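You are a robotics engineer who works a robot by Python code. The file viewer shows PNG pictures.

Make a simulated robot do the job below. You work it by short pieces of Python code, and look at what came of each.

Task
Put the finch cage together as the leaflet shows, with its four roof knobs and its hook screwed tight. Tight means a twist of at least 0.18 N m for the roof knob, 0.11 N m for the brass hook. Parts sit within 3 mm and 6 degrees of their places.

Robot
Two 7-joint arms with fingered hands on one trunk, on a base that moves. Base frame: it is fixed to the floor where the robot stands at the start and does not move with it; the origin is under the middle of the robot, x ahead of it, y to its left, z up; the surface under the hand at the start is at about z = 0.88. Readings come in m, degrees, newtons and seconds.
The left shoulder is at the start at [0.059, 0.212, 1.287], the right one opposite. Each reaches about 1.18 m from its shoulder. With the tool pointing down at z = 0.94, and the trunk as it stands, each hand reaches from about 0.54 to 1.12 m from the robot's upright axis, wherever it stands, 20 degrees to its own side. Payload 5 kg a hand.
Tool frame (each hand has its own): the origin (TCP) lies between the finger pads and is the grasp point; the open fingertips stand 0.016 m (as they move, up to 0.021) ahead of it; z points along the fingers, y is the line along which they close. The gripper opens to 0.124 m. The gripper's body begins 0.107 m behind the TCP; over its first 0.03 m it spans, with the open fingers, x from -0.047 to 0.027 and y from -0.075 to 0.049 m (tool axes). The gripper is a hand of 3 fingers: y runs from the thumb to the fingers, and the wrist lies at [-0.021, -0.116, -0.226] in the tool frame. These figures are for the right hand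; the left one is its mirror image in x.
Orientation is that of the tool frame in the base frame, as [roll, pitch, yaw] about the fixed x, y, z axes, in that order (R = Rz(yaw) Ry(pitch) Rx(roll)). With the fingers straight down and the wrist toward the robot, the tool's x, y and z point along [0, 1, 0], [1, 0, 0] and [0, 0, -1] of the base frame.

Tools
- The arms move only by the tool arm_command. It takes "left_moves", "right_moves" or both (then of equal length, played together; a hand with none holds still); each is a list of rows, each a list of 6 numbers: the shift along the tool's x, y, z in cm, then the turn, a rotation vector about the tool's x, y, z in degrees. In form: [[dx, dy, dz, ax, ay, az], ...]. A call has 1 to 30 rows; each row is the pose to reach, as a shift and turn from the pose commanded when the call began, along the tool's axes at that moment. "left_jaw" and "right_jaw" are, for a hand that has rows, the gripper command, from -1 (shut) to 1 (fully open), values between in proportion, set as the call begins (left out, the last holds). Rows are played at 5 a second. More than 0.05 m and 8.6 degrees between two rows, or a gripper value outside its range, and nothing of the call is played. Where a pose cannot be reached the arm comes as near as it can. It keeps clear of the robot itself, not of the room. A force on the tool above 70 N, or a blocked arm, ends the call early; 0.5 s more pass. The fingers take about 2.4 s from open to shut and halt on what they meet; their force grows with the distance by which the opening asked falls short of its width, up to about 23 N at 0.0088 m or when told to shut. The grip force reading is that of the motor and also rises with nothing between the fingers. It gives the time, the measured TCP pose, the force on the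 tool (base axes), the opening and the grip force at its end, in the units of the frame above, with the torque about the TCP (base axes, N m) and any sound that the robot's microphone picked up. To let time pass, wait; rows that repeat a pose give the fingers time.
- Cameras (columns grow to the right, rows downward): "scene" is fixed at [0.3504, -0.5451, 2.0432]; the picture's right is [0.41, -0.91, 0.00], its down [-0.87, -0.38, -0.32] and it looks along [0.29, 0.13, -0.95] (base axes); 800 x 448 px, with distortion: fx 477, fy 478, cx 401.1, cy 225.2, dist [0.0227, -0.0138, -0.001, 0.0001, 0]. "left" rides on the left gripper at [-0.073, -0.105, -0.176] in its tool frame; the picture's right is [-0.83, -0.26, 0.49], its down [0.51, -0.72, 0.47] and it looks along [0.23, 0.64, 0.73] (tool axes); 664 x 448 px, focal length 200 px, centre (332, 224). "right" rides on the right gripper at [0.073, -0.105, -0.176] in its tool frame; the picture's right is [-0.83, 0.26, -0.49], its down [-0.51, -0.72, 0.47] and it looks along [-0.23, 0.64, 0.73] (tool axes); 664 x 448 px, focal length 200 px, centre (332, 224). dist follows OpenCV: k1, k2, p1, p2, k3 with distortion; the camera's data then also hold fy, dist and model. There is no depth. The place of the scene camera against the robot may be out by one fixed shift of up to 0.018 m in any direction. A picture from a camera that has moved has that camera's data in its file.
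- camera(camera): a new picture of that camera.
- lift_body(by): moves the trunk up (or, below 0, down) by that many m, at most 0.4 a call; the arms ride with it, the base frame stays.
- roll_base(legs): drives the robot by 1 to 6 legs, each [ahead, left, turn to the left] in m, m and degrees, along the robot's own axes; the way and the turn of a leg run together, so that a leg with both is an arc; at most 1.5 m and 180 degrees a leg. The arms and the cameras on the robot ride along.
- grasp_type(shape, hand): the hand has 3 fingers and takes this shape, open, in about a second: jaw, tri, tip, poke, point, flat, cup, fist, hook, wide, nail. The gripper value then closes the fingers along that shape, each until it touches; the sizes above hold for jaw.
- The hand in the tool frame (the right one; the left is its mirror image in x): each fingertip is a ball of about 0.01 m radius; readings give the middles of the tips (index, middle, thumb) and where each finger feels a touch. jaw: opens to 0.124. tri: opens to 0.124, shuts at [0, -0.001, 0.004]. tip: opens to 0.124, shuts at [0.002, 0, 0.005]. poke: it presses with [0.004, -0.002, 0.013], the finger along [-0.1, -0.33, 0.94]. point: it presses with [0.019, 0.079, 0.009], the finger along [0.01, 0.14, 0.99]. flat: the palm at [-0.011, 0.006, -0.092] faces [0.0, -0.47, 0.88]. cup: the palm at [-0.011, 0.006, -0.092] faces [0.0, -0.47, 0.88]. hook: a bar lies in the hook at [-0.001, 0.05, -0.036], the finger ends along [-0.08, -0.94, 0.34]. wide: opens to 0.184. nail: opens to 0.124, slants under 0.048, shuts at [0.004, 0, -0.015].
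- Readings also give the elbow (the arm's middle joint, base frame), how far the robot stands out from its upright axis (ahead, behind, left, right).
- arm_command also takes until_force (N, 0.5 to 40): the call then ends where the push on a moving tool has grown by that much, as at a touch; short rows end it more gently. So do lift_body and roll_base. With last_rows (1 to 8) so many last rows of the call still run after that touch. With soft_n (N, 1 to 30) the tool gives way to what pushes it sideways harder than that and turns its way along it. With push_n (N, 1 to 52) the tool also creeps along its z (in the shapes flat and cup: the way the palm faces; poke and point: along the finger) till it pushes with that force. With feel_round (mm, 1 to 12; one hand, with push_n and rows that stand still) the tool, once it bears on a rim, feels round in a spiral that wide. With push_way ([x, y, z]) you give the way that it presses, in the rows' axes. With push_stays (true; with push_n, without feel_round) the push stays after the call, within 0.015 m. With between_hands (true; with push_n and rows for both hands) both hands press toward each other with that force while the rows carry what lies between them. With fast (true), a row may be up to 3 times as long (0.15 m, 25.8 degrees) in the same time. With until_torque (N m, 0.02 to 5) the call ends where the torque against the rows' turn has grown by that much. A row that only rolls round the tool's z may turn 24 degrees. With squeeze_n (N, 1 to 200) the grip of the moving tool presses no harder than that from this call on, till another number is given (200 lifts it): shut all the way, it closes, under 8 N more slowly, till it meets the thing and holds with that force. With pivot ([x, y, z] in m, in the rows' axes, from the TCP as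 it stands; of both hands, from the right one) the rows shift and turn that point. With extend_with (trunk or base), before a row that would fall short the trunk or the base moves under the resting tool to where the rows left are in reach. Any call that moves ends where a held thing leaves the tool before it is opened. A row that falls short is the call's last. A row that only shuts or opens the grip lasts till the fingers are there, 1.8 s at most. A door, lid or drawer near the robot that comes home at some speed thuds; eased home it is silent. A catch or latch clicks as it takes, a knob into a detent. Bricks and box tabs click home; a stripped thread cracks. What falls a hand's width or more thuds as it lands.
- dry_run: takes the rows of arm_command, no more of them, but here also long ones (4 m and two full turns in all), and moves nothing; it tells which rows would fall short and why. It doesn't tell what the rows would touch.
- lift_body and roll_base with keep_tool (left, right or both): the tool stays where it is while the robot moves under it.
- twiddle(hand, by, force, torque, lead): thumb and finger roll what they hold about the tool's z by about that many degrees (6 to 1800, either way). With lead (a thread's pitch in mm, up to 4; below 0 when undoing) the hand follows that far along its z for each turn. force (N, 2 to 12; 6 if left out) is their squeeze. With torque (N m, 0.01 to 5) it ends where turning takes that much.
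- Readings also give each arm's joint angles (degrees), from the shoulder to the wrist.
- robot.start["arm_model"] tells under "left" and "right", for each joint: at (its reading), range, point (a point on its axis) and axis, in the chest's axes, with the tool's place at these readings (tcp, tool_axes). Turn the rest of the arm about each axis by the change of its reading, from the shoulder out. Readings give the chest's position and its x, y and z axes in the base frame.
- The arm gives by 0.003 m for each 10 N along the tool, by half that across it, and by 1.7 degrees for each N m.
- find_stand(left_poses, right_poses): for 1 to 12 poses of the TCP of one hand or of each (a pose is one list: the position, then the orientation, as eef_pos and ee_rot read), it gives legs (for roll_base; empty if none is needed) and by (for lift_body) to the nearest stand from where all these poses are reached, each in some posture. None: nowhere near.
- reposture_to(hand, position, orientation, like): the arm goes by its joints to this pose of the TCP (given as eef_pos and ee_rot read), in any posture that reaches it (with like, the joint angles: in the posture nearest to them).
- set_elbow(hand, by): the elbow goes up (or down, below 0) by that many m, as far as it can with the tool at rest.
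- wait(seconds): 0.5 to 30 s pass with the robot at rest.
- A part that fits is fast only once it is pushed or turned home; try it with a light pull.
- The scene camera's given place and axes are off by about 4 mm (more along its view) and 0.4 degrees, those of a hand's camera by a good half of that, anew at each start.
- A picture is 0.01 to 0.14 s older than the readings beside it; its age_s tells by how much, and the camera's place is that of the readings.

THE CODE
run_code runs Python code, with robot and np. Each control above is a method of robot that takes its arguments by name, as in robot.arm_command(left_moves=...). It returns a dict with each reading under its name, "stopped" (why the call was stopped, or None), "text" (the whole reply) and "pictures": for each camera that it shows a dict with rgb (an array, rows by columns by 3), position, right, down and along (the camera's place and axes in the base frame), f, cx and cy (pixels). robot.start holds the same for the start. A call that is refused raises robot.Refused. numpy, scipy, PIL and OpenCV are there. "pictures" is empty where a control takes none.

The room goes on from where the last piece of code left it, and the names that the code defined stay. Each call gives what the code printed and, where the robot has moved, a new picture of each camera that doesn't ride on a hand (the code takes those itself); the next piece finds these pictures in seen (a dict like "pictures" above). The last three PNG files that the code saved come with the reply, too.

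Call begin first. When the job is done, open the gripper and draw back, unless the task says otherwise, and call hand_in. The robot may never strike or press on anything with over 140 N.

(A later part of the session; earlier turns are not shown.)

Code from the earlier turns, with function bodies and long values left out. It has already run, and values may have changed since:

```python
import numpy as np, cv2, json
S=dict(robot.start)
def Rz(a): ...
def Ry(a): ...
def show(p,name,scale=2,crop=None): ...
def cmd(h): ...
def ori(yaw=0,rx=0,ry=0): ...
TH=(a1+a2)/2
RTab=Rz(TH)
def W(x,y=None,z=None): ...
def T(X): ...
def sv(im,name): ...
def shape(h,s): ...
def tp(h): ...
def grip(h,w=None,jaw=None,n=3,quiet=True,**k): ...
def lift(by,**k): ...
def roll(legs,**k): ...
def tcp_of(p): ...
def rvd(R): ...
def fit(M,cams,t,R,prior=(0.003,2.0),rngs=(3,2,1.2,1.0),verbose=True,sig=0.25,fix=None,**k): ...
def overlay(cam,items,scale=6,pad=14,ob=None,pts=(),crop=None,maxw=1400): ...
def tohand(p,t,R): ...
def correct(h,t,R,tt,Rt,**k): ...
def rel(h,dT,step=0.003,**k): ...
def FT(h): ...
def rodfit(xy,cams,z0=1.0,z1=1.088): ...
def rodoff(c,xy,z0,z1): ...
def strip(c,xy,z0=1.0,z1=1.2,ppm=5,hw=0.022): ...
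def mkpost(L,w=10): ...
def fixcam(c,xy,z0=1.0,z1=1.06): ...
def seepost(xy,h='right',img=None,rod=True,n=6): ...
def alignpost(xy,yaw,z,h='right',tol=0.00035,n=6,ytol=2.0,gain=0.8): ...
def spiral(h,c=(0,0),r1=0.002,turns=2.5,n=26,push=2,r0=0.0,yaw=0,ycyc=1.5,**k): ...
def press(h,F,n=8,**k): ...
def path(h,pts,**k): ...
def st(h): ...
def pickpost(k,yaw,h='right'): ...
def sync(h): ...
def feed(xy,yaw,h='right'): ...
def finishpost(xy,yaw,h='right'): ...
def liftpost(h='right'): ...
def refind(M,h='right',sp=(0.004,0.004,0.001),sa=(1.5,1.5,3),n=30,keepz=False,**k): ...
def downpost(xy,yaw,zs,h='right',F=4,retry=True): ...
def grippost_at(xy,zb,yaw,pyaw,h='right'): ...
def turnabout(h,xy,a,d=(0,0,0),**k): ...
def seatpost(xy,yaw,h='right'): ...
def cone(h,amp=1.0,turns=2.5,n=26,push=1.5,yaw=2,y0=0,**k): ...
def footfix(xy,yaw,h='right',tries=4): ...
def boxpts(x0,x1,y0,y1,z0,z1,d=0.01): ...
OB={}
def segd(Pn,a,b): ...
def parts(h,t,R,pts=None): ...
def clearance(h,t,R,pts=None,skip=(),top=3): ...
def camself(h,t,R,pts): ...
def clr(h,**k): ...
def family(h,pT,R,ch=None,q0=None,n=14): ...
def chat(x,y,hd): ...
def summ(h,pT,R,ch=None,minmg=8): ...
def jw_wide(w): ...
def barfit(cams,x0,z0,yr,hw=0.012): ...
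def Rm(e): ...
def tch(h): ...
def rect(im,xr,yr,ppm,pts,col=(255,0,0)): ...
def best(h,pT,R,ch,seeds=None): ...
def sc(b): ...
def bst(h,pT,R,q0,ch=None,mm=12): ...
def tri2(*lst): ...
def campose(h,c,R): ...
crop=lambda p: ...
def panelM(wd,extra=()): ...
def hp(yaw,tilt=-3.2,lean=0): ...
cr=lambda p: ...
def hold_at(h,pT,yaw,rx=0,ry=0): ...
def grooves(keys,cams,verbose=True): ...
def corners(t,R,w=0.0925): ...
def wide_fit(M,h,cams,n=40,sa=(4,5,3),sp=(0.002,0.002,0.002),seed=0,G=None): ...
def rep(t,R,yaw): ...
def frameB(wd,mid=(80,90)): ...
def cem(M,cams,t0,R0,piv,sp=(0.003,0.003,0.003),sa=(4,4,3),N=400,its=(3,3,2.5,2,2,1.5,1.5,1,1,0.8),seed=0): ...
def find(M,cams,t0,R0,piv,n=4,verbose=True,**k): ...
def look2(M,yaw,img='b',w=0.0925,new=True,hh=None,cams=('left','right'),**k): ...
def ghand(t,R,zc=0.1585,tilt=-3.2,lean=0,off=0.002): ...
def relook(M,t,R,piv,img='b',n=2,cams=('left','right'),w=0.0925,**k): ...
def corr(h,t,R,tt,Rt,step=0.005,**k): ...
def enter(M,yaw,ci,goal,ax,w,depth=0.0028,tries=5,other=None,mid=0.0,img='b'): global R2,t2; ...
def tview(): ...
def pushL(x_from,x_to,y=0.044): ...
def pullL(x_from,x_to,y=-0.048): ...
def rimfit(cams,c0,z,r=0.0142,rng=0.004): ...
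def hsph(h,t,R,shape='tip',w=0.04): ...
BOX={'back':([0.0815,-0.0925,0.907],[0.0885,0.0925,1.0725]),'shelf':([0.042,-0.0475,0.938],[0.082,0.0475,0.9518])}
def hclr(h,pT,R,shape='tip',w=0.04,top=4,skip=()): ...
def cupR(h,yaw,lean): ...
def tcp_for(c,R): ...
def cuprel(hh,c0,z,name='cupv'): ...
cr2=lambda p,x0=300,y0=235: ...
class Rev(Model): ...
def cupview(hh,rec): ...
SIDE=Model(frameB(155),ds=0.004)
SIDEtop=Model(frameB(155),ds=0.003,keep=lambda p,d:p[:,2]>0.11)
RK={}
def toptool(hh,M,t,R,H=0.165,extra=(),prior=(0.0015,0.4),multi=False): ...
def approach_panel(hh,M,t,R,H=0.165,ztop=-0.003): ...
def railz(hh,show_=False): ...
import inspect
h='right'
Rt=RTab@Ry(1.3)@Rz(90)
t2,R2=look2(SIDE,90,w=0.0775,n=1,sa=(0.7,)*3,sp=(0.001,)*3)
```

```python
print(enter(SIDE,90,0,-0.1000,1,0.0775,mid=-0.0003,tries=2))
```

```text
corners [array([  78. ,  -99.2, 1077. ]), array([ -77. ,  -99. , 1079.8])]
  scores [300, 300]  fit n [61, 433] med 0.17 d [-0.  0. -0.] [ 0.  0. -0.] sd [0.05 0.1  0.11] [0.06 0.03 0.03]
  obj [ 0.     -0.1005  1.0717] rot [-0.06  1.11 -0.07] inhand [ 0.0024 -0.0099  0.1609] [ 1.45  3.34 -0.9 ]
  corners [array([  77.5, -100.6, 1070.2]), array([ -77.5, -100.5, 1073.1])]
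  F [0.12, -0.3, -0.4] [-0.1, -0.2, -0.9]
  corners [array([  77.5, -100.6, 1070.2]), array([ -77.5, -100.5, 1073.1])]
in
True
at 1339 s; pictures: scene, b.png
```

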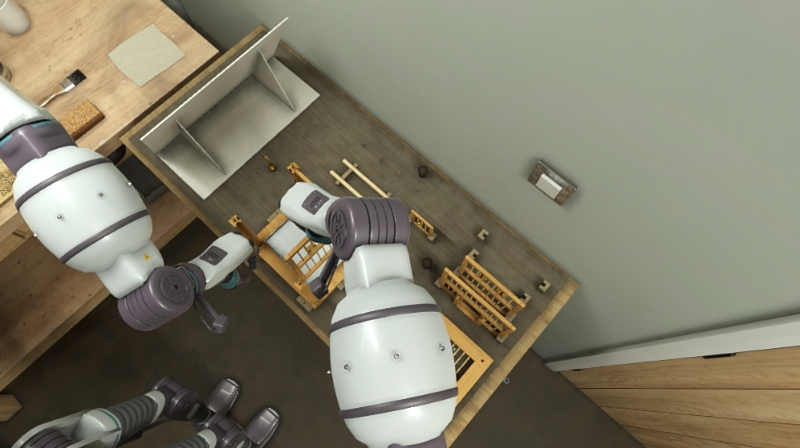

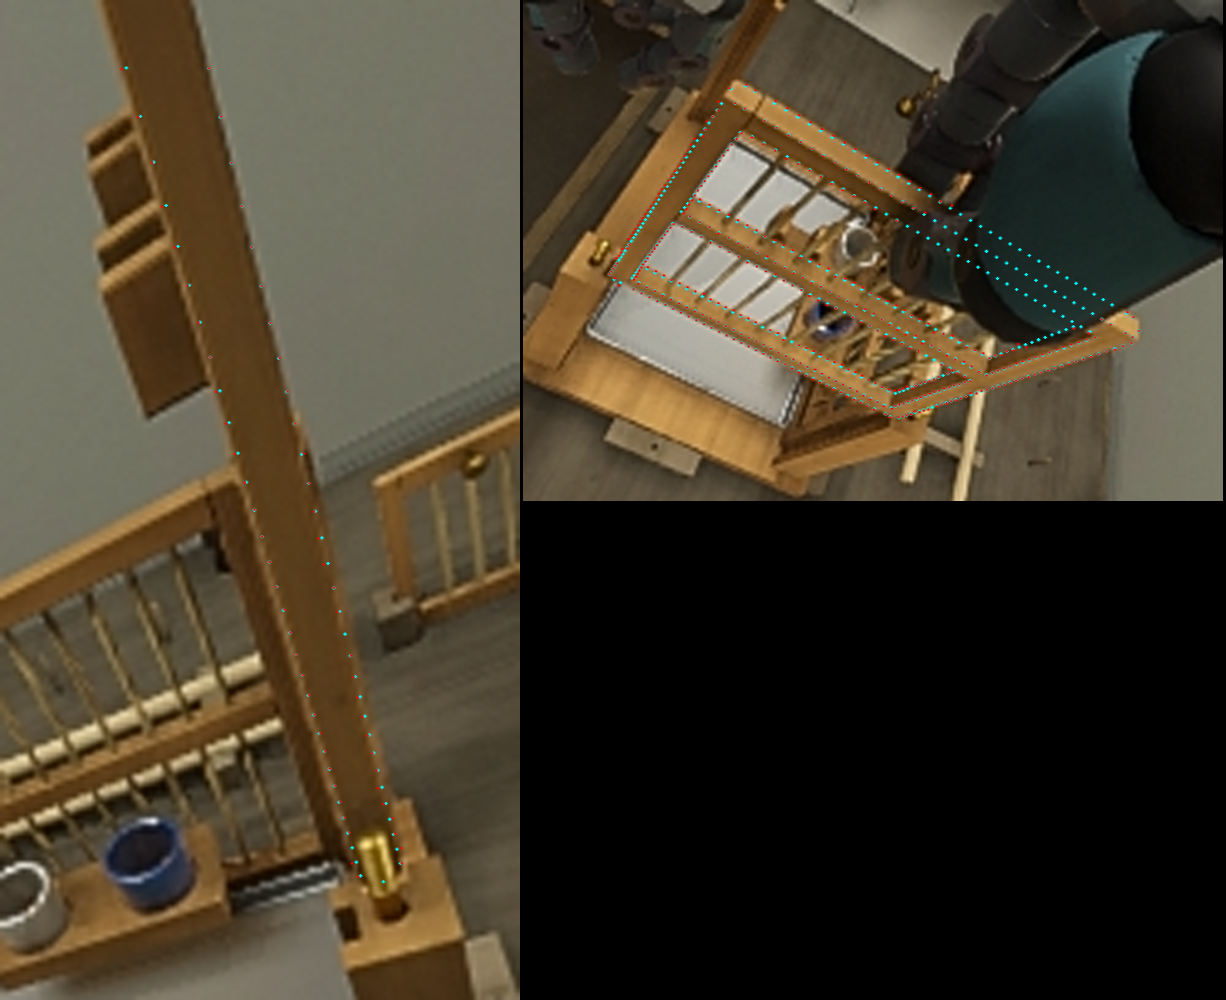

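```python
print(enter(SIDE,90,1,-0.1005,1,0.0775,other=True,depth=0.004,tries=2))
```

```text
corners [array([  77.5, -100.6, 1070.2]), array([ -77.5, -100.5, 1073.1])]
  scores [297, 297]  fit n [63, 434] med 0.17 d [-0. -0.  0.] [0. 0. 0.] sd [0.05 0.1  0.11] [0.06 0.03 0.03]
  obj [-0.0003 -0.1003  1.0689] rot [-0.18  1.02  0.08] inhand [ 0.0022 -0.0103  0.1606] [ 1.39  3.42 -0.81]
  corners [array([  77.2, -100.2, 1067.6]), array([ -77.8, -100.5, 1070.3])]
  F [0.18, -0.28, -0.82] [-0.1, 0.7, -0.3]
  corners [array([  77.2, -100.2, 1067.6]), array([ -77.8, -100.5, 1070.3])]
in
True
at 1342 s; pictures: scene, b.png
```

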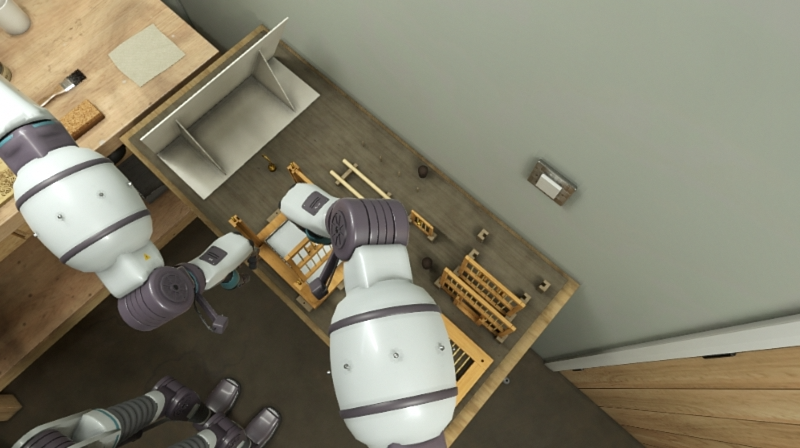

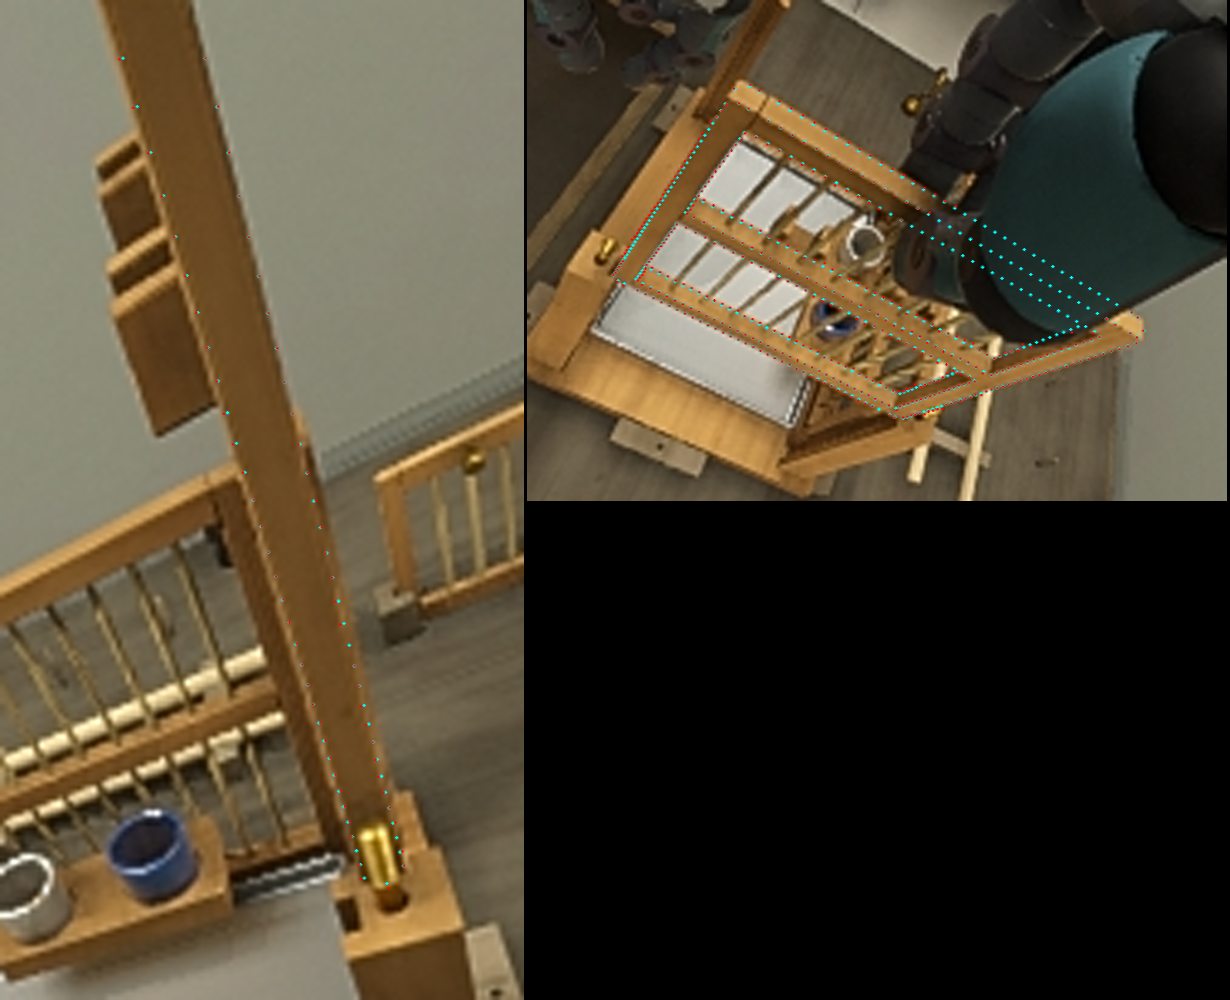

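```python
r=corr(h,t2,R2,W(-0.0003,-0.1003,1.05),RTab@Rz(90),until_force=3)
t2,R2=look2(SIDE,90,w=0.0775,n=1,sa=(0.7,)*3,sp=(0.001,)*3,img=None); print(S['right_wrist_force'])
if not r['stopped']:
    r=corr(h,t2,R2,W(-0.0002,-0.1002,0.98),RTab@Rz(90),until_force=3)
    t2,R2=look2(SIDE,90,w=0.0775,n=1,sa=(0.7,)*3,sp=(0.001,)*3); print(S['right_wrist_force'])
print(clr('right'))
```

```text
scores [284, 284]  fit n [75, 435] med 0.18 d [-0.   0.1  0.1] [ 0.02 -0.02  0.04] sd [0.06 0.12 0.12] [0.06 0.03 0.03]
  obj [-0.0014 -0.0999  1.0486] rot [-0.    0.38 -0.38] inhand [ 0.0027 -0.0112  0.1609] [ 1.52  3.82 -1.21]
  corners [array([  76.1, -100.4, 1048.1]), array([ -78.9,  -99.4, 1049.2])]
[-0.5, 0.5, -0.5]
  scores [289, 288]  fit n [117, 411] med 0.18 d [0. 0. 0.] [ 0.01 -0.01  0.01] sd [0.06 0.12 0.11] [0.06 0.03 0.03]
  obj [-0.0003 -0.1004  0.9813] rot [ 0.06  0.18 -0.26] inhand [ 0.0027 -0.0099  0.1612] [ 1.53  3.41 -1.63]
  corners [array([  77.2, -100.8,  981.1]), array([ -77.8, -100.1,  981.6])]
[0.5, -0.3, -0.3]
  clear right [(0.141, 'palm', 'postFR'), (0.143, 'palm', 'postNR'), (0.16, 'palm', 'backc')] camself 0.045
0.141
at 1347 s; pictures: scene, b.png
```

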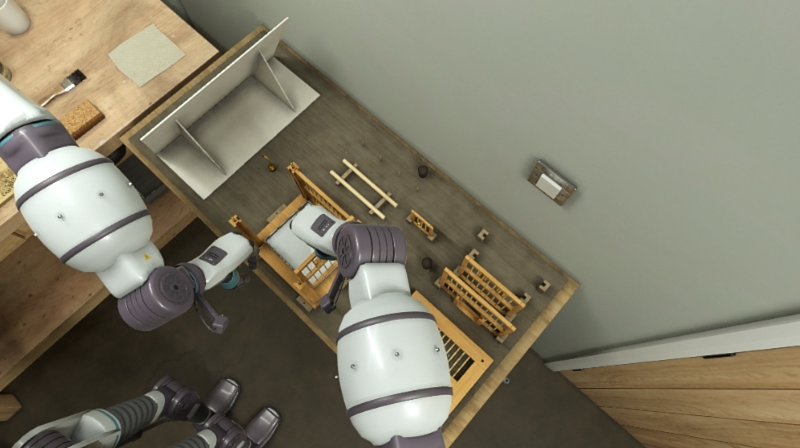

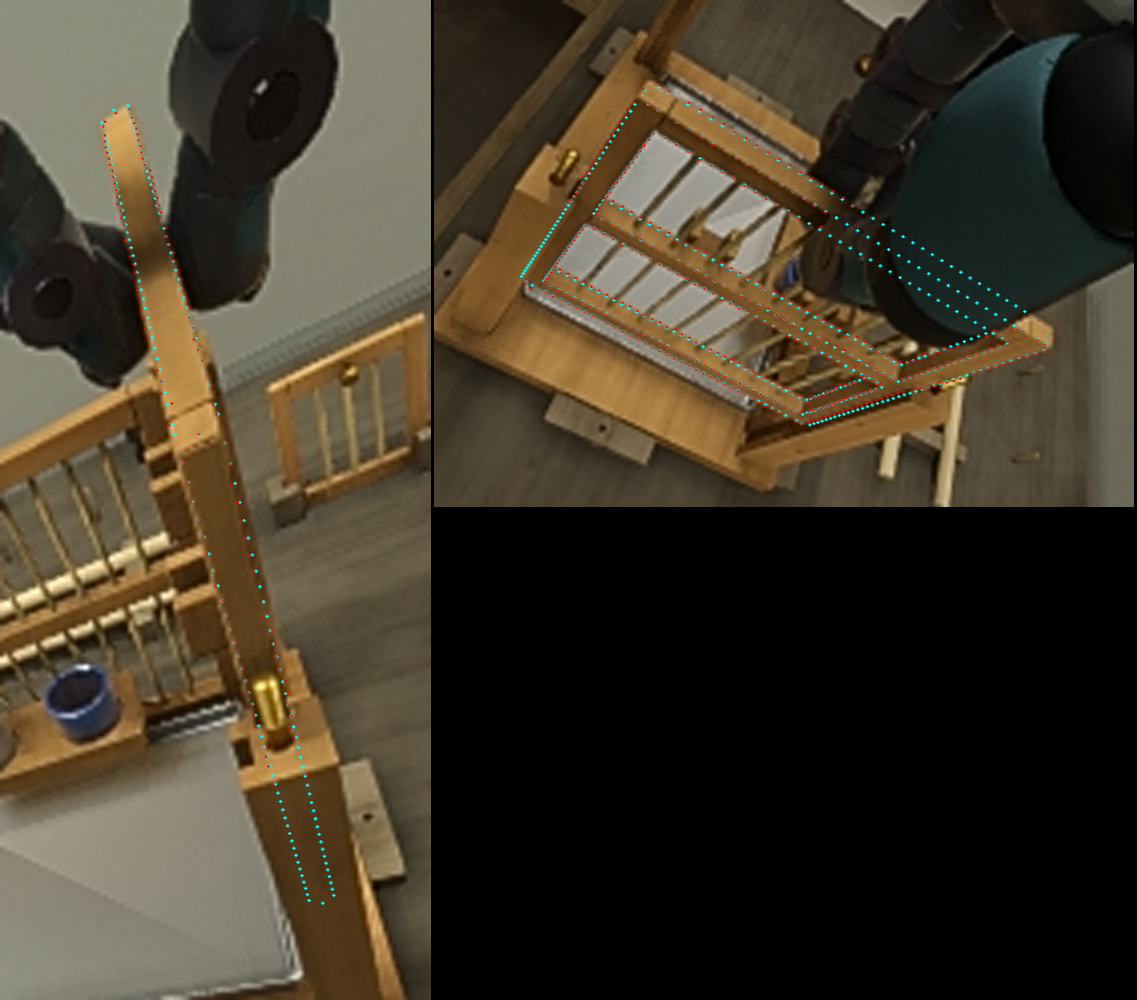

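```python
r=corr(h,t2,R2,W(-0.0002,-0.1002,0.915),RTab@Rz(90),until_force=3)
t2,R2=look2(SIDE,90,w=0.0775,n=1,sa=(0.7,)*3,sp=(0.001,)*3,img=None); print(S['right_wrist_force'])
if not r['stopped']:
    r=rel(h,[0,0,0.9045-T(t2)[2]],step=0.0015,hold=3,until_force=2.5)
    t2,R2=look2(SIDE,90,w=0.0775,n=1,sa=(0.7,)*3,sp=(0.001,)*3); print(S['right_wrist_force'])
print(clr('right'))
```

```text
scores [258, 252]  fit n [83, 395] med 0.17 d [-0. -0.  0.] [-0.01 -0.   -0.01] sd [0.07 0.16 0.13] [0.07 0.03 0.04]
  obj [-0.0003 -0.0995  0.9136] rot [ 0.12  0.08 -0.02] inhand [ 0.0032 -0.0101  0.1625] [ 1.77  3.77 -1.39]
  corners [array([ 77.2, -99.5, 913.5]), array([-77.8, -99.5, 913.7])]
[-0.1, -1.0, -0.6]
t=1352.4 stop=stopped in row 8 (right hand): the force on the tool changed by as much as was asked; the commanded pose now lies on the row's line, as far along as the tool got pos=[0.5138, -0.2942, 1.0692] rot=[176.1, 1.7, 162.7] F=[-0.7, 0.1, 0.7] T=[0.01, -0.02, 0.01] w=0.0012 gf=13.3
   > right_touch: [[0.0085, 0.004, 0.0054], [-0.0146, 0.0046, 0.0047], [-0.0003, -0.0038, 0.0039]]
   > right joints allow a turn about the tool's z of: [180.0, -150.0]
   > stopped in row 8 (right hand): the force on the tool changed by as much as was asked; the commanded pose now lies on the row's line, as far along as the tool got
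   err [-1.4 -0.1  4. ] [ 0.2   0.24 -0.41]
  scores [262, 262]  fit n [83, 378] med 0.13 d [-0.  0.  0.] [-0. -0. -0.] sd [0.08 0.12 0.13] [0.06 0.03 0.04]
  obj [-0.0008 -0.0999  0.9072] rot [-0.09 -0.1  -0.09] inhand [ 0.0027 -0.0106  0.1618] [ 1.56  3.86 -1.46]
  corners [array([  76.7, -100. ,  907.3]), array([-78.3, -99.8, 907. ])]
[-0.7, 0.1, 0.7]
  clear right [(0.082, 'palm', 'postNR'), (0.083, 'palm', 'postFR'), (0.098, 'palm', 'backc')] camself 0.053
0.082
at 1352 s; pictures: scene, b.png
```

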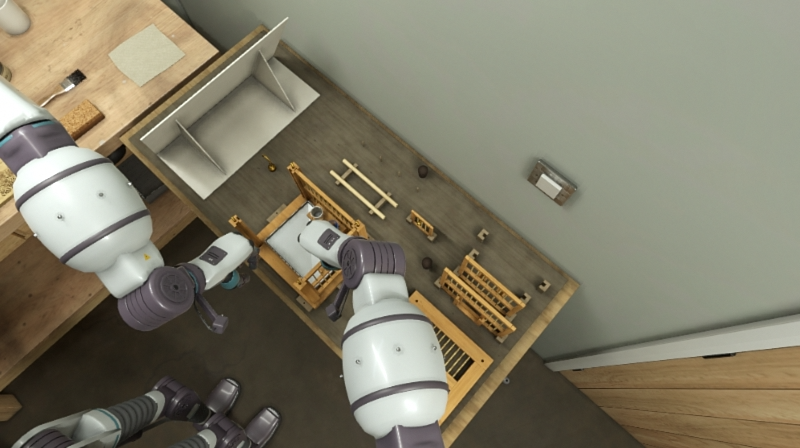

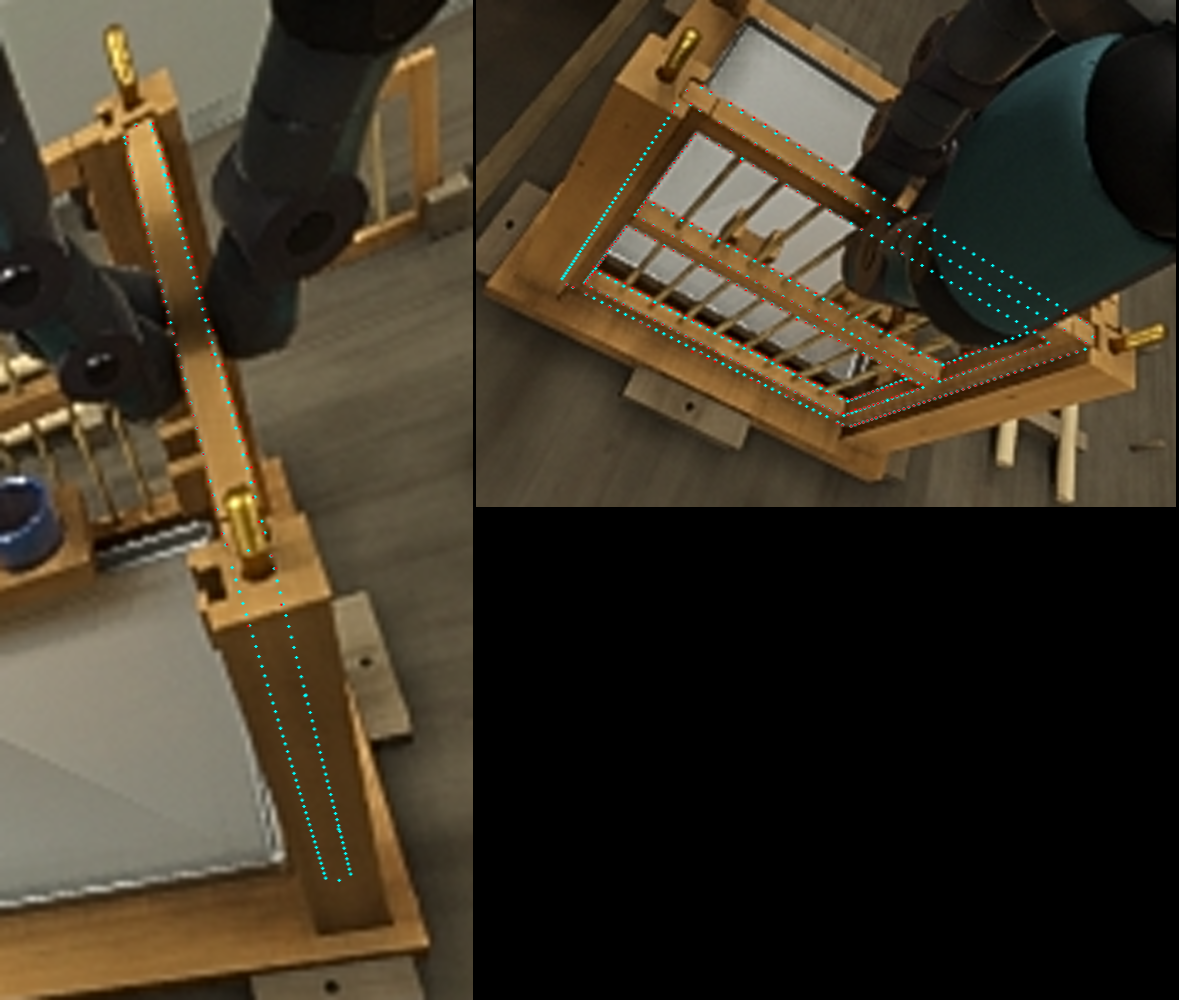

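```python
sync(h)
grip(h,0.022,n=5,squeeze_n=200); print(S['right_gripper opening'] if 'right_gripper opening' in S else [k for k in S])
r=rel(h,[0,0,0.03],step=0.006,hold=1,quiet=True,until_force=4)
r=rel(h,[0,0,0.06],step=0.02,hold=2,quiet=True)
print(tp(h))
print(OB); print(BOX)
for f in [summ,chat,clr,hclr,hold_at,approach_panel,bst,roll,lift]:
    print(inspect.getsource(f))
print(RK)
```

```text
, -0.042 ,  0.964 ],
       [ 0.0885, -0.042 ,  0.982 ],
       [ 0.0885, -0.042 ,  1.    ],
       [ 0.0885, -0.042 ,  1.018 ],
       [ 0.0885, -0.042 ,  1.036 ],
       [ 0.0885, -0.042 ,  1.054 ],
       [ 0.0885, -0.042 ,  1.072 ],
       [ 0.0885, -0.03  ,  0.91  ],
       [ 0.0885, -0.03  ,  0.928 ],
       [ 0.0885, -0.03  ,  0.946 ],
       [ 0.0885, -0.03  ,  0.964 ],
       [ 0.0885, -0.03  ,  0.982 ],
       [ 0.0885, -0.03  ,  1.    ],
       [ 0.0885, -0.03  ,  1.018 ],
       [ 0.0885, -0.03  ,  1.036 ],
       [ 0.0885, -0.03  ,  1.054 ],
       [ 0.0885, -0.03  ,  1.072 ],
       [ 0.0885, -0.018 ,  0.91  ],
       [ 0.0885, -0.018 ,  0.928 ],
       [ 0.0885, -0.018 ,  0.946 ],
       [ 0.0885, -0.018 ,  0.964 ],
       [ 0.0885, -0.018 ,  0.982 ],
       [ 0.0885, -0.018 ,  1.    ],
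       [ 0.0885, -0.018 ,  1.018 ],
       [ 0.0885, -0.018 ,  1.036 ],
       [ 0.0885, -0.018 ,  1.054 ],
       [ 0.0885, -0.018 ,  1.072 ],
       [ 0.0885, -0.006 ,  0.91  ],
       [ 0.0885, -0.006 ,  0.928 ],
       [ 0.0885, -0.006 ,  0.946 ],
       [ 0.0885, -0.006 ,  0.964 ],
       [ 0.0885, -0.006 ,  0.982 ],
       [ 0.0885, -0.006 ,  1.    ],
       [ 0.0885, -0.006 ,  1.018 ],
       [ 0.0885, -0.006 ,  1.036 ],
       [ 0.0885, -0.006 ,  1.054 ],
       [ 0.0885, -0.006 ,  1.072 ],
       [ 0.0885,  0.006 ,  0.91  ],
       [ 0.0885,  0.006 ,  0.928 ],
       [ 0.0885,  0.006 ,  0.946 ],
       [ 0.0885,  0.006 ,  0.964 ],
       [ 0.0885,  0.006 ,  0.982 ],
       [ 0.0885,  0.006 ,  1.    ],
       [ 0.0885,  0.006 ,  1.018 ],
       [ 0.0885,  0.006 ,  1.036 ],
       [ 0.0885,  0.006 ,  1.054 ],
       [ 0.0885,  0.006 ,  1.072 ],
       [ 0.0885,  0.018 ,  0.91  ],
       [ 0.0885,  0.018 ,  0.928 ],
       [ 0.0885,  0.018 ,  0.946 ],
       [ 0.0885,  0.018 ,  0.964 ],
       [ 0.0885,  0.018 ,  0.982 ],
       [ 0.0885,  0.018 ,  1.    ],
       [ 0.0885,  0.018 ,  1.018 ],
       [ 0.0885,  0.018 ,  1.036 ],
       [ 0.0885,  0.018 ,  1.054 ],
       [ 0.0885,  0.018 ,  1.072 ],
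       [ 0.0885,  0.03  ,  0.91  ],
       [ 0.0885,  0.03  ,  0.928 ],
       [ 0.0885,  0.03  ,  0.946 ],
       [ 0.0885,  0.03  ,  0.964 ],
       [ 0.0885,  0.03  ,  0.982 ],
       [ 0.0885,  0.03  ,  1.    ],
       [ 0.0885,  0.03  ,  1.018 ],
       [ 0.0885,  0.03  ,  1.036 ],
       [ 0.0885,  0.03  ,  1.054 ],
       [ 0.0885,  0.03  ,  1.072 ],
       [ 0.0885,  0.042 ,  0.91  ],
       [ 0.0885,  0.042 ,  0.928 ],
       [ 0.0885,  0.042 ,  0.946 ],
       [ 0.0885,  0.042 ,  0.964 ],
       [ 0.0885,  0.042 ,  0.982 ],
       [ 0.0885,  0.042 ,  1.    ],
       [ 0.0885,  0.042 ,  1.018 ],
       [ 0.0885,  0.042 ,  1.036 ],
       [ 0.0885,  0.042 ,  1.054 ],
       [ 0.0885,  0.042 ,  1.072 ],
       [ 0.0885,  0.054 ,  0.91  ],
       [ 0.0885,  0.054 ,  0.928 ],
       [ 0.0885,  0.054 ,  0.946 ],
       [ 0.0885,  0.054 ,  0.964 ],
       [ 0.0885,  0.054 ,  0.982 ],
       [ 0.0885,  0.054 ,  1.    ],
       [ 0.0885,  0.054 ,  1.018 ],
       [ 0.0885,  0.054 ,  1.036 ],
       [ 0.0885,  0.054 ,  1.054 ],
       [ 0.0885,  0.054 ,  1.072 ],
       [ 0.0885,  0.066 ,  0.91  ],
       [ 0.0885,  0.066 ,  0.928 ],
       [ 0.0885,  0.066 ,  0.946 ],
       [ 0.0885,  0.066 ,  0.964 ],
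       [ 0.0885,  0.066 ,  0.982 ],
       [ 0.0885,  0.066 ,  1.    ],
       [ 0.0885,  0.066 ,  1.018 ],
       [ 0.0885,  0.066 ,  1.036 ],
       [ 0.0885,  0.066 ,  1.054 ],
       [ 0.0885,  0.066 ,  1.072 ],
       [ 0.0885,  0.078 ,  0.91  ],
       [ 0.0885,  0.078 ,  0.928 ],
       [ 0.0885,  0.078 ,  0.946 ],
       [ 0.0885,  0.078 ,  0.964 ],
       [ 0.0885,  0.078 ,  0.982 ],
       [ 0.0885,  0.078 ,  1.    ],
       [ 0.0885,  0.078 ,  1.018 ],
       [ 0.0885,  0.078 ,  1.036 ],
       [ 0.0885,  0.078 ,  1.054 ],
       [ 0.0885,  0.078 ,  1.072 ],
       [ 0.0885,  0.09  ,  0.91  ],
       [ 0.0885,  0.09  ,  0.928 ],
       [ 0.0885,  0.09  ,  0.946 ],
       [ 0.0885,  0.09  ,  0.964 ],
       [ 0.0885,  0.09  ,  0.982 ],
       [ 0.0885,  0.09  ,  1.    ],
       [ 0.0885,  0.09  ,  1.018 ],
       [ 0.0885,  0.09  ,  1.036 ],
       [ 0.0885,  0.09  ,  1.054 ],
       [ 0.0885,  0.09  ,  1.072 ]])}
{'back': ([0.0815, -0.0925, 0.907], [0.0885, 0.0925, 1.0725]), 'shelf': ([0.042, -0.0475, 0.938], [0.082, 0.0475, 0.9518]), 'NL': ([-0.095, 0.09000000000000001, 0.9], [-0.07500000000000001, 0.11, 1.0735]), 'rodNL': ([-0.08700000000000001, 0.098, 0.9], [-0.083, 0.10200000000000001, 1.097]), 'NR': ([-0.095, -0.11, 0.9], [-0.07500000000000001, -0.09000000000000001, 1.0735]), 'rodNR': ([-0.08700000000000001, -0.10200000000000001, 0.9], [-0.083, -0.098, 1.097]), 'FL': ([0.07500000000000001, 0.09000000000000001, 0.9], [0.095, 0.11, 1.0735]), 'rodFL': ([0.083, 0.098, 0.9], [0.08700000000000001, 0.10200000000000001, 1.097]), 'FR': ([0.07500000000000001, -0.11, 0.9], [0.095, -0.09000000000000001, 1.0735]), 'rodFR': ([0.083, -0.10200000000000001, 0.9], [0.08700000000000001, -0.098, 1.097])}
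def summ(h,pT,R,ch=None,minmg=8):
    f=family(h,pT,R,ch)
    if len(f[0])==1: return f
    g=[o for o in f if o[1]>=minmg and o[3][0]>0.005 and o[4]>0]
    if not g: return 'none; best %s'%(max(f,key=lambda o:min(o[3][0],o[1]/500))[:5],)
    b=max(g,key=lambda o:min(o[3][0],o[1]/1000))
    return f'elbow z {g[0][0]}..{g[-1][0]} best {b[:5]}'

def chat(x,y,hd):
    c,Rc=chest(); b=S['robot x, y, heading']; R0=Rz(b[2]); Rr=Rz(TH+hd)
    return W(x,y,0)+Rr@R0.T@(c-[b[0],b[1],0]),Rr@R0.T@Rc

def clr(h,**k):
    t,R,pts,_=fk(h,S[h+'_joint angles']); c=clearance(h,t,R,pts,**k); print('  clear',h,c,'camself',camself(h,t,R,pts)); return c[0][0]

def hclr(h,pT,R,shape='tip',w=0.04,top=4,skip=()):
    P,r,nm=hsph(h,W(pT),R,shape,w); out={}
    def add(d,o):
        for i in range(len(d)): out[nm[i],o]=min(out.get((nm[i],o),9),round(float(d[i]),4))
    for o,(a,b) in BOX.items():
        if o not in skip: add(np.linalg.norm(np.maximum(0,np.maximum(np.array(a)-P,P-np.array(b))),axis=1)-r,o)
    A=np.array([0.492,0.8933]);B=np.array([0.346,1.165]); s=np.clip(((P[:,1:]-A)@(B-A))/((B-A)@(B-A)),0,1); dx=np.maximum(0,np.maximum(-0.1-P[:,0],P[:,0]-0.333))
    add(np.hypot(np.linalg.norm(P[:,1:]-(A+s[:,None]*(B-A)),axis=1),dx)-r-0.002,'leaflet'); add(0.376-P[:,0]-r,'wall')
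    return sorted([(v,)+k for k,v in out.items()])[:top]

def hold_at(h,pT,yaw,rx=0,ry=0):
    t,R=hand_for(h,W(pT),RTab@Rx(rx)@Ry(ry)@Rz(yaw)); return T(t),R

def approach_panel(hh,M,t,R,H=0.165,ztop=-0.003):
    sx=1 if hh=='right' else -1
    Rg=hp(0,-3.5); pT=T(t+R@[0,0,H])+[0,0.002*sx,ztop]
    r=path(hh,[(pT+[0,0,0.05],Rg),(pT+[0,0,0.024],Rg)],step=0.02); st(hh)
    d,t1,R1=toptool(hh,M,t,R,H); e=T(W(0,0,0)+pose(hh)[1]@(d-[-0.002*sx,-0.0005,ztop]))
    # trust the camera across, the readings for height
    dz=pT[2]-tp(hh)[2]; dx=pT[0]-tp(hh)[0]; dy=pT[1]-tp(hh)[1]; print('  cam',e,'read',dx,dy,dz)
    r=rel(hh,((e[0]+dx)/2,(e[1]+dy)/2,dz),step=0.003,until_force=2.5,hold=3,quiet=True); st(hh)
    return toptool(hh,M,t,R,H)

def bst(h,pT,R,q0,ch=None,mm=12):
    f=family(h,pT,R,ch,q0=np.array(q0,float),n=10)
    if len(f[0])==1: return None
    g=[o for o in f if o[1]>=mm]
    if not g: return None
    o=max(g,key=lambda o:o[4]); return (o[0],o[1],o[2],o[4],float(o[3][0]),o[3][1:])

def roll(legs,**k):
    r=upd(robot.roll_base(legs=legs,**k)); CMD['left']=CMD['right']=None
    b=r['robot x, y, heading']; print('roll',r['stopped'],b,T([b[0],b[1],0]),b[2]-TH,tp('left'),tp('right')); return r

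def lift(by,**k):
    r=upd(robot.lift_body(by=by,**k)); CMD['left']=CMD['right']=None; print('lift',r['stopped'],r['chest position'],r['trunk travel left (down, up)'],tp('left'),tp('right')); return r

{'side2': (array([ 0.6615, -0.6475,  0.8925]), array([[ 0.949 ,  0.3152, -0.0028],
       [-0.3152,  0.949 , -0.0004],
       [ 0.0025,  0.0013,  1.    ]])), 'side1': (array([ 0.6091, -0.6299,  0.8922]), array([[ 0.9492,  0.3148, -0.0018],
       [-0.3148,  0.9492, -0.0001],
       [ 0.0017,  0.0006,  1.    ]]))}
at 1357 s; pictures: scene
```

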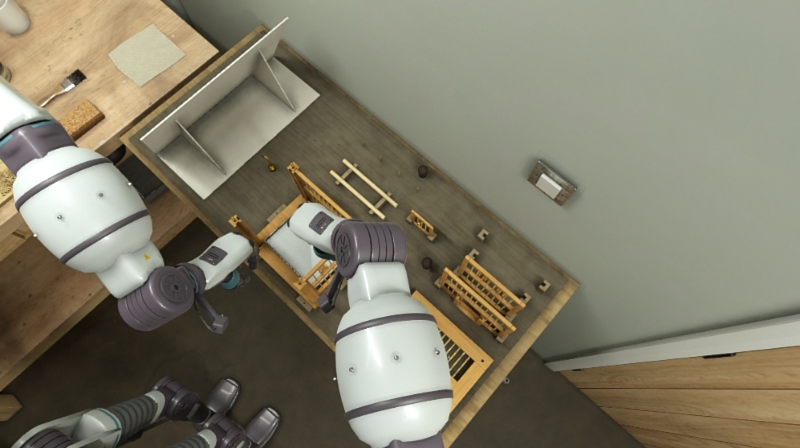

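```python
print(tp(h), S['right_gripper width'] if 'right_gripper width' in S else [k for k in S if 'right' in k])
print({k:np.shape(v) for k,v in OB.items()})
OB['sideR']=np.array([[x,-0.1,z] for x in np.arange(-0.078,0.079,0.012) for z in np.linspace(0.91,1.072,10)])
BOX['sideR']=([-0.0775,-0.1035,0.907],[0.0775,-0.0965,1.0725])
print(S['robot stands out'] if 'robot stands out' in S else [k for k in S if not k.startswith(('left','right'))])
```

```text
[-0.0021 -0.1015  1.1573] ['right_eef_pos', 'right_ee_rot', 'right_wrist_force', 'right_mean force', 'right_ft_torque', 'right_gripper_width', 'right_grip_force', 'right_shape', 'right_fingertips', 'right_joint angles', 'right_elbow', "right joints allow a turn about the tool's z of"]
{'postNL': (164, 3), 'postNR': (164, 3), 'postFL': (164, 3), 'postFR': (164, 3), 'leaflet': (1364, 3), 'gusset': (80, 3), 'switch': (300, 3), 'side1': (192, 3), 'front': (192, 3), 'backc': (320, 3)}
['stopped', 'text', 'time', 'trunk travel left (down, up)', 'robot x, y, heading', 'stands out', 'chest position', 'chest axes', 'pictures']
at 1357 s; pictures: none, as the robot has not moved
```

```python
print(S['stands out'],S['trunk travel left (down, up)'],S['robot x, y, heading'])
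for stand in [(-0.55,-0.1,0),(-0.58,-0.2,-5),(-0.6,-0.15,0),(-0.6,-0.25,0),(-0.62,-0.1,-10)]:
    ch=chat(*stand); print('STAND',stand)
    print('  pick  ',summ('left',[0.193,-0.389,1.055],hp(0,-3.5),ch))
    print('  pickup',summ('left',[0.193,-0.389,1.26],hp(0,-3.5),ch))
    print('  hi    ',summ('left',[0,0.1,1.27],hp(-90,-3.5),ch))
    print('  lo    ',summ('left',[0,0.1,1.068],hp(-90,-3.5),ch))
    for yw in (-20,0,20):
        pc=campose('right',[-0.22,0.1,1.23],ori(yw)); print('  obs',yw,pc,summ('right',pc,ori(yw),ch))
```

```text
[0.655, 0.26, 0.388, 0.71] [-0.558, 0.005] [-0.0406, 0.0029, -8.7]
STAND (-0.55, -0.1, 0)
  pick   elbow z 1.14..1.48 best (1.31, 20, 2, (0.07, 'palm', 'side1'), 0.158)
  pickup elbow z 1.25..1.63 best (1.47, 20, 2, (np.float64(0.13), 'palm', 'wall'), 0.157)
  hi     elbow z 1.22..1.58 best (1.37, 34, 4, (0.196, 'fore', 'leaflet'), 0.018)
  lo     elbow z 1.23..1.48 best (1.28, 33, 4, (0.044, 'fore', 'leaflet'), 0.024)
  obs -20 [-0.1463 -0.0045  1.054 ] elbow z 1.39..1.68 best (1.47, 11, 4, (0.076, 'palm', 'postNR'), 0.139)
  obs 0 [-0.115  0.027  1.054] elbow z 1.33..1.69 best (1.33, 14, 4, (0.067, 'palm', 'postNL'), 0.152)
  obs 20 [-0.0964  0.0673  1.054 ] elbow z 1.1..1.65 best (1.26, 17, 4, (0.037, 'palm', 'postNL'), 0.155)
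STAND (-0.58, -0.2, -5)
  pick   elbow z 1.05..1.52 best (1.33, 36, 2, (0.07, 'palm', 'side1'), 0.159)
  pickup elbow z 1.21..1.66 best (1.49, 36, 2, (np.float64(0.13), 'palm', 'wall'), 0.157)
  hi     elbow z 1.45..1.48 best (1.45, 29, 5, (0.239, 'fore', 'leaflet'), 0.003)
  lo     elbow z 1.26..1.44 best (1.26, 39, 4, (0.043, 'fore', 'leaflet'), 0.002)
  obs -20 [-0.1463 -0.0045  1.054 ] elbow z 1.37..1.54 best (1.46, 16, 2, (0.076, 'palm', 'postNR'), 0.145)
  obs 0 [-0.115  0.027  1.054] elbow z 1.24..1.57 best (1.41, 20, 2, (0.067, 'palm', 'postNL'), 0.158)
  obs 20 [-0.0964  0.0673  1.054 ] elbow z 1.05..1.58 best (1.26, 24, 2, (0.037, 'palm', 'postNL'), 0.155)
STAND (-0.6, -0.15, 0)
  pick   elbow z 1.11..1.52 best (1.3, 24, 2, (0.07, 'palm', 'side1'), 0.156)
  pickup elbow z 1.25..1.64 best (1.46, 24, 2, (np.float64(0.13), 'palm', 'wall'), 0.154)
  hi     elbow z 1.37..1.54 best (1.37, 36, 6, (0.2, 'fore', 'leaflet'), 0.002)
  lo     elbow z 1.24..1.49 best (1.28, 43, 4, (0.048, 'fore', 'leaflet'), 0.011)
  obs -20 [-0.1463 -0.0045  1.054 ] elbow z 1.39..1.62 best (1.47, 22, 4, (0.076, 'palm', 'postNR'), 0.145)
  obs 0 [-0.115  0.027  1.054] elbow z 1.25..1.64 best (1.42, 24, 4, (0.067, 'palm', 'postNL'), 0.158)
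  obs 20 [-0.0964  0.0673  1.054 ] elbow z 1.06..1.64 best (1.27, 27, 6, (0.037, 'palm', 'postNL'), 0.156)
STAND (-0.6, -0.25, 0)
  pick   elbow z 1.05..1.5 best (1.25, 35, 2, (0.07, 'palm', 'side1'), 0.152)
  pickup elbow z 1.18..1.64 best (1.48, 35, 2, (np.float64(0.13), 'palm', 'wall'), 0.155)
  hi     none; best (1.41, 33, 5, (0.224, 'fore', 'leaflet'), -0.013)
  lo     elbow z 1.33..1.43 best (1.33, 41, 5, (0.073, 'fore', 'leaflet'), 0.003)
  obs -20 [-0.1463 -0.0045  1.054 ] elbow z 1.37..1.53 best (1.45, 16, 2, (0.076, 'palm', 'postNR'), 0.145)
  obs 0 [-0.115  0.027  1.054] elbow z 1.24..1.56 best (1.4, 20, 2, (0.067, 'palm', 'postNL'), 0.158)
  obs 20 [-0.0964  0.0673  1.054 ] elbow z 1.02..1.57 best (1.26, 23, 2, (0.037, 'palm', 'postNL'), 0.155)
STAND (-0.62, -0.1, -10)
  pick   elbow z 1.1..1.47 best (1.31, 29, 2, (0.07, 'palm', 'side1'), 0.157)
  pickup elbow z 1.24..1.61 best (1.41, 28, 2, (np.float64(0.13), 'palm', 'wall'), 0.151)
  hi     elbow z 1.19..1.5 best (1.4, 39, 4, (0.213, 'fore', 'leaflet'), 0.015)
  lo     elbow z 1.2..1.45 best (1.29, 38, 4, (0.048, 'fore', 'leaflet'), 0.022)
  obs -20 [-0.1463 -0.0045  1.054 ] elbow z 1.37..1.61 best (1.45, 22, 4, (0.076, 'palm', 'postNR'), 0.151)
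  obs 0 [-0.115  0.027  1.054] elbow z 1.15..1.63 best (1.4, 25, 4, (0.067, 'palm', 'postNL'), 0.16)
  obs 20 [-0.0964  0.0673  1.054 ] elbow z 1.04..1.63 best (1.25, 29, 4, (0.037, 'palm', 'postNL'), 0.153)
at 1357 s; pictures: none, as the robot has not moved
```

```python
for stand in [(-0.61,-0.08,-12),(-0.6,-0.06,-15)]:
    ch=chat(*stand); print('STAND',stand)
    print('  pick  ',summ('left',[0.193,-0.389,1.055],hp(0,-3.5),ch))
    print('  pickup',summ('left',[0.193,-0.389,1.26],hp(0,-3.5),ch))
    print('  hi    ',summ('left',[0,0.1,1.27],hp(-90,-3.5),ch))
    print('  lo    ',summ('left',[0,0.1,1.068],hp(-90,-3.5),ch))
    pc=campose('right',[-0.22,0.1,1.23],ori(-20)); print('  obs',pc,summ('right',pc,ori(-20),ch))
r=path('right',[([0,-0.12,1.24],ori(85)),([-0.05,-0.35,1.26],ori(20))]); st('right'); clr('right')
r=path('left',[([-0.16,0.01,1.15],ori(20)),([-0.14,0.14,1.27],ori(10))]); st('left'); clr('left')
```

```text
STAND (-0.61, -0.08, -12)
  pick   elbow z 1.1..1.47 best (1.26, 29, 2, (0.07, 'palm', 'side1'), 0.154)
  pickup elbow z 1.21..1.61 best (1.42, 29, 6, (np.float64(0.13), 'palm', 'wall'), 0.152)
  hi     elbow z 1.18..1.52 best (1.36, 36, 4, (0.195, 'fore', 'leaflet'), 0.018)
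  lo     elbow z 1.21..1.45 best (1.26, 35, 4, (0.036, 'fore', 'leaflet'), 0.022)
  obs [-0.1463 -0.0045  1.054 ] elbow z 1.36..1.61 best (1.45, 20, 4, (0.076, 'palm', 'postNR'), 0.151)
STAND (-0.6, -0.06, -15)
  pick   elbow z 1.17..1.48 best (1.32, 31, 2, (0.07, 'palm', 'side1'), 0.159)
  pickup elbow z 1.21..1.62 best (1.48, 30, 2, (np.float64(0.13), 'palm', 'wall'), 0.157)
  hi     elbow z 1.18..1.49 best (1.33, 32, 4, (0.177, 'fore', 'leaflet'), 0.022)
  lo     elbow z 1.23..1.44 best (1.27, 31, 4, (0.043, 'fore', 'leaflet'), 0.03)
  obs [-0.1463 -0.0045  1.054 ] elbow z 1.36..1.6 best (1.45, 18, 4, (0.076, 'palm', 'postNR'), 0.151)
right [-0.0469 -0.3492  1.2591] elbow [-0.49 -0.67  1.37] [127.7, 93.4, -103.0, 125.1, 83.9, -70.1, 23.6] w 0.0197
  clear right [(0.312, 'palm', 'front'), (0.334, 'palm', 'postNR'), (0.338, 'palm', 'side1')] camself 0.112
left [-0.1385  0.1381  1.2712] elbow [-0.38  0.56  1.57] [131.0, 41.5, -106.0, 134.8, 74.5, -79.2, 95.4] w 0.0104
  clear left [(0.251, 'palm', 'postNL'), (0.255, 'palm', 'leaflet'), (0.312, 'palm', 'postFL')] camself 0.161
at 1364 s; pictures: scene
```

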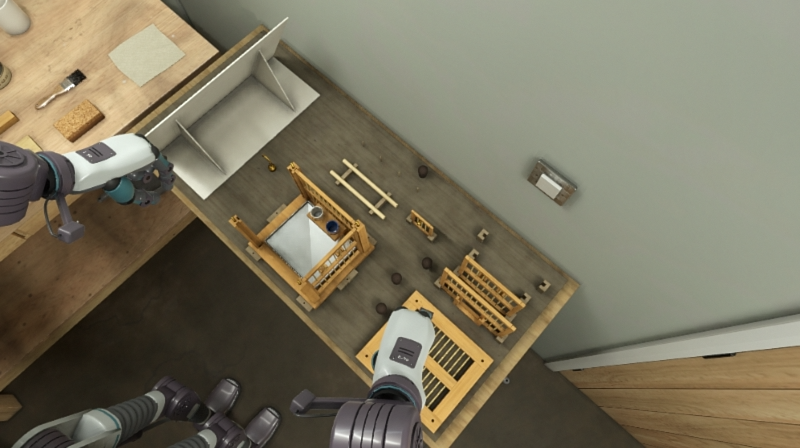

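```python
def goto_stand(x,y,hd,**k):
    b=S['robot x, y, heading']; d=Rz(-b[2])@(W(x,y,0)-[b[0],b[1],0]); dh=TH+hd-b[2]
    legs=[]
    if np.hypot(*d[:2])>0.005: legs.append([round(float(d[0]),4),round(float(d[1]),4),0])
    if abs(dh)>0.5: legs.append([0,0,round(float(dh),2)])
    print(legs); return roll(legs,**k)
r=goto_stand(-0.61,-0.08,-12)
st('left'); st('right'); clr('left'); clr('right')
r=shape('left','jaw') if True else None
print(S['left_shape'])
```

```text
[[-0.0014, -0.0863, 0], [0, 0, -21.78]]
roll None [-0.0552, -0.0827, -30.5] [-0.6101 -0.0806  0.    ] -12.021621073297524 [-0.1101 -0.1392  1.2724] [-0.2076 -0.6259  1.2583]
left [-0.1101 -0.1392  1.2724] elbow [-0.18  0.34  1.58] [131.0, 41.4, -106.0, 134.8, 74.5, -79.2, 95.5] w 0.0104
right [-0.2076 -0.6259  1.2583] elbow [-0.73 -0.76  1.37] [127.5, 93.3, -103.2, 125.0, 83.8, -69.9, 23.6] w 0.0197
  clear left [(0.249, 'palm', 'postNR'), (0.273, 'palm', 'sideR'), (0.296, 'palm', 'postFR')] camself 0.161
  clear right [(np.float64(0.366), 'elbow', 'table'), (np.float64(0.396), 'upper', 'table'), (np.float64(0.398), 'fore2', 'table')] camself 0.112
jaw
at 1368 s; pictures: scene
```

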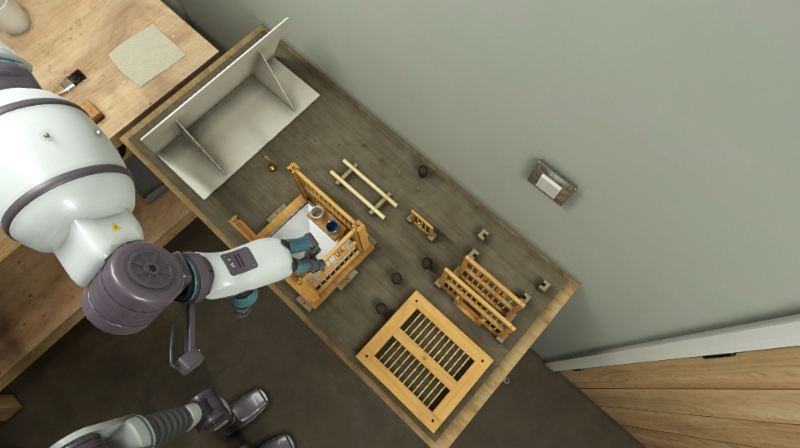

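```python
h='left'
grip(h,0.018,n=1,squeeze_n=200)
r=path(h,[([0.1,-0.33,1.22],hp(0,-3.5)),([0.19,-0.391,1.14],hp(0,-3.5))]); st(h); clr(h)
print(summ('right',[0.08,-0.6,1.12],ori(70)))
```

```text
left [ 0.1888 -0.3934  1.1418] elbow [-0.1   0.03  1.46] [109.3, 4.7, -110.8, 70.5, 65.8, -68.1, 86.8] w 0.018
  clear left [(0.119, 'palm', 'switch'), (np.float64(0.134), 'palm', 'wall'), (0.156, 'palm', 'side1')] camself 0.16
elbow z 1.44..1.44 best (1.44, 17, 5, (0.164, 'palm', 'front'), 0.007)
at 1374 s; pictures: scene
```

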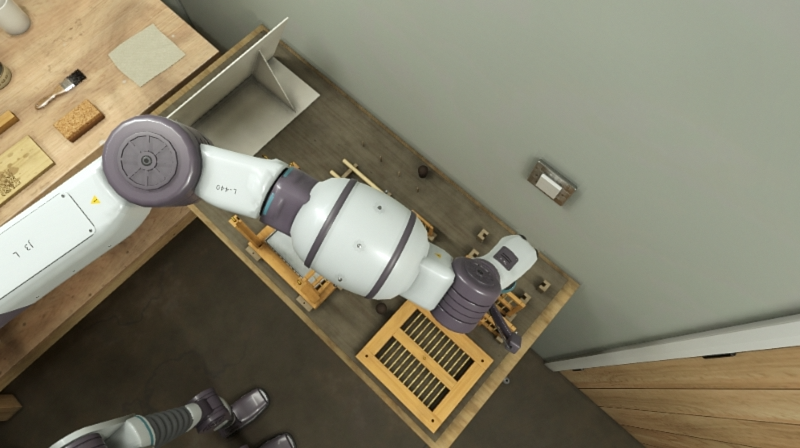

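```python
tS,RS=RK['side1']; print(T(tS),rvd(RTab.T@RS))
Rg=hp(0,-3.5); pT=T(tS+RS@[0,0,0.165])+[0,-0.002,-0.003]; print(pT)
r=path(h,[(pT+[0,0,0.05],Rg),(pT+[0,0,0.024],Rg)],step=0.02,until_force=4); st(h); clr(h)
d,t1,R1=toptool(h,SIDEtop,tS,RS); print(T(t1),rvd(RTab.T@R1), T(tcp_of(toptool.p)[0]))
sv(overlay(toptool.p,[(SIDEtop,t1,R1)],pad=40,ob=fit.ob[0],maxw=1000),'a'); show(toptool.p,'b',2)
```

```text
[ 0.1934 -0.389   0.8922] [ 0.0367 -0.0991  0.1286]
[ 0.1931 -0.3911  1.0542]
left [ 0.1944 -0.3921  1.0782] elbow [-0.09  0.02  1.43] [105.8, 3.8, -113.6, 69.1, 63.0, -65.0, 89.5] w 0.018
  clear left [(0.095, 'palm', 'side1'), (0.11, 'palm', 'front'), (0.114, 'palm', 'switch')] camself 0.161
  top in tool [ 2.1 -3.6 18.7] [-0.38  3.41 -0.22] 3 [123]
[ 0.192  -0.3908  0.896 ] [-0.393  -0.1536 -0.4086] [ 0.1939 -0.3918  1.0799]
at 1377 s; pictures: scene, a.png, b.png
```

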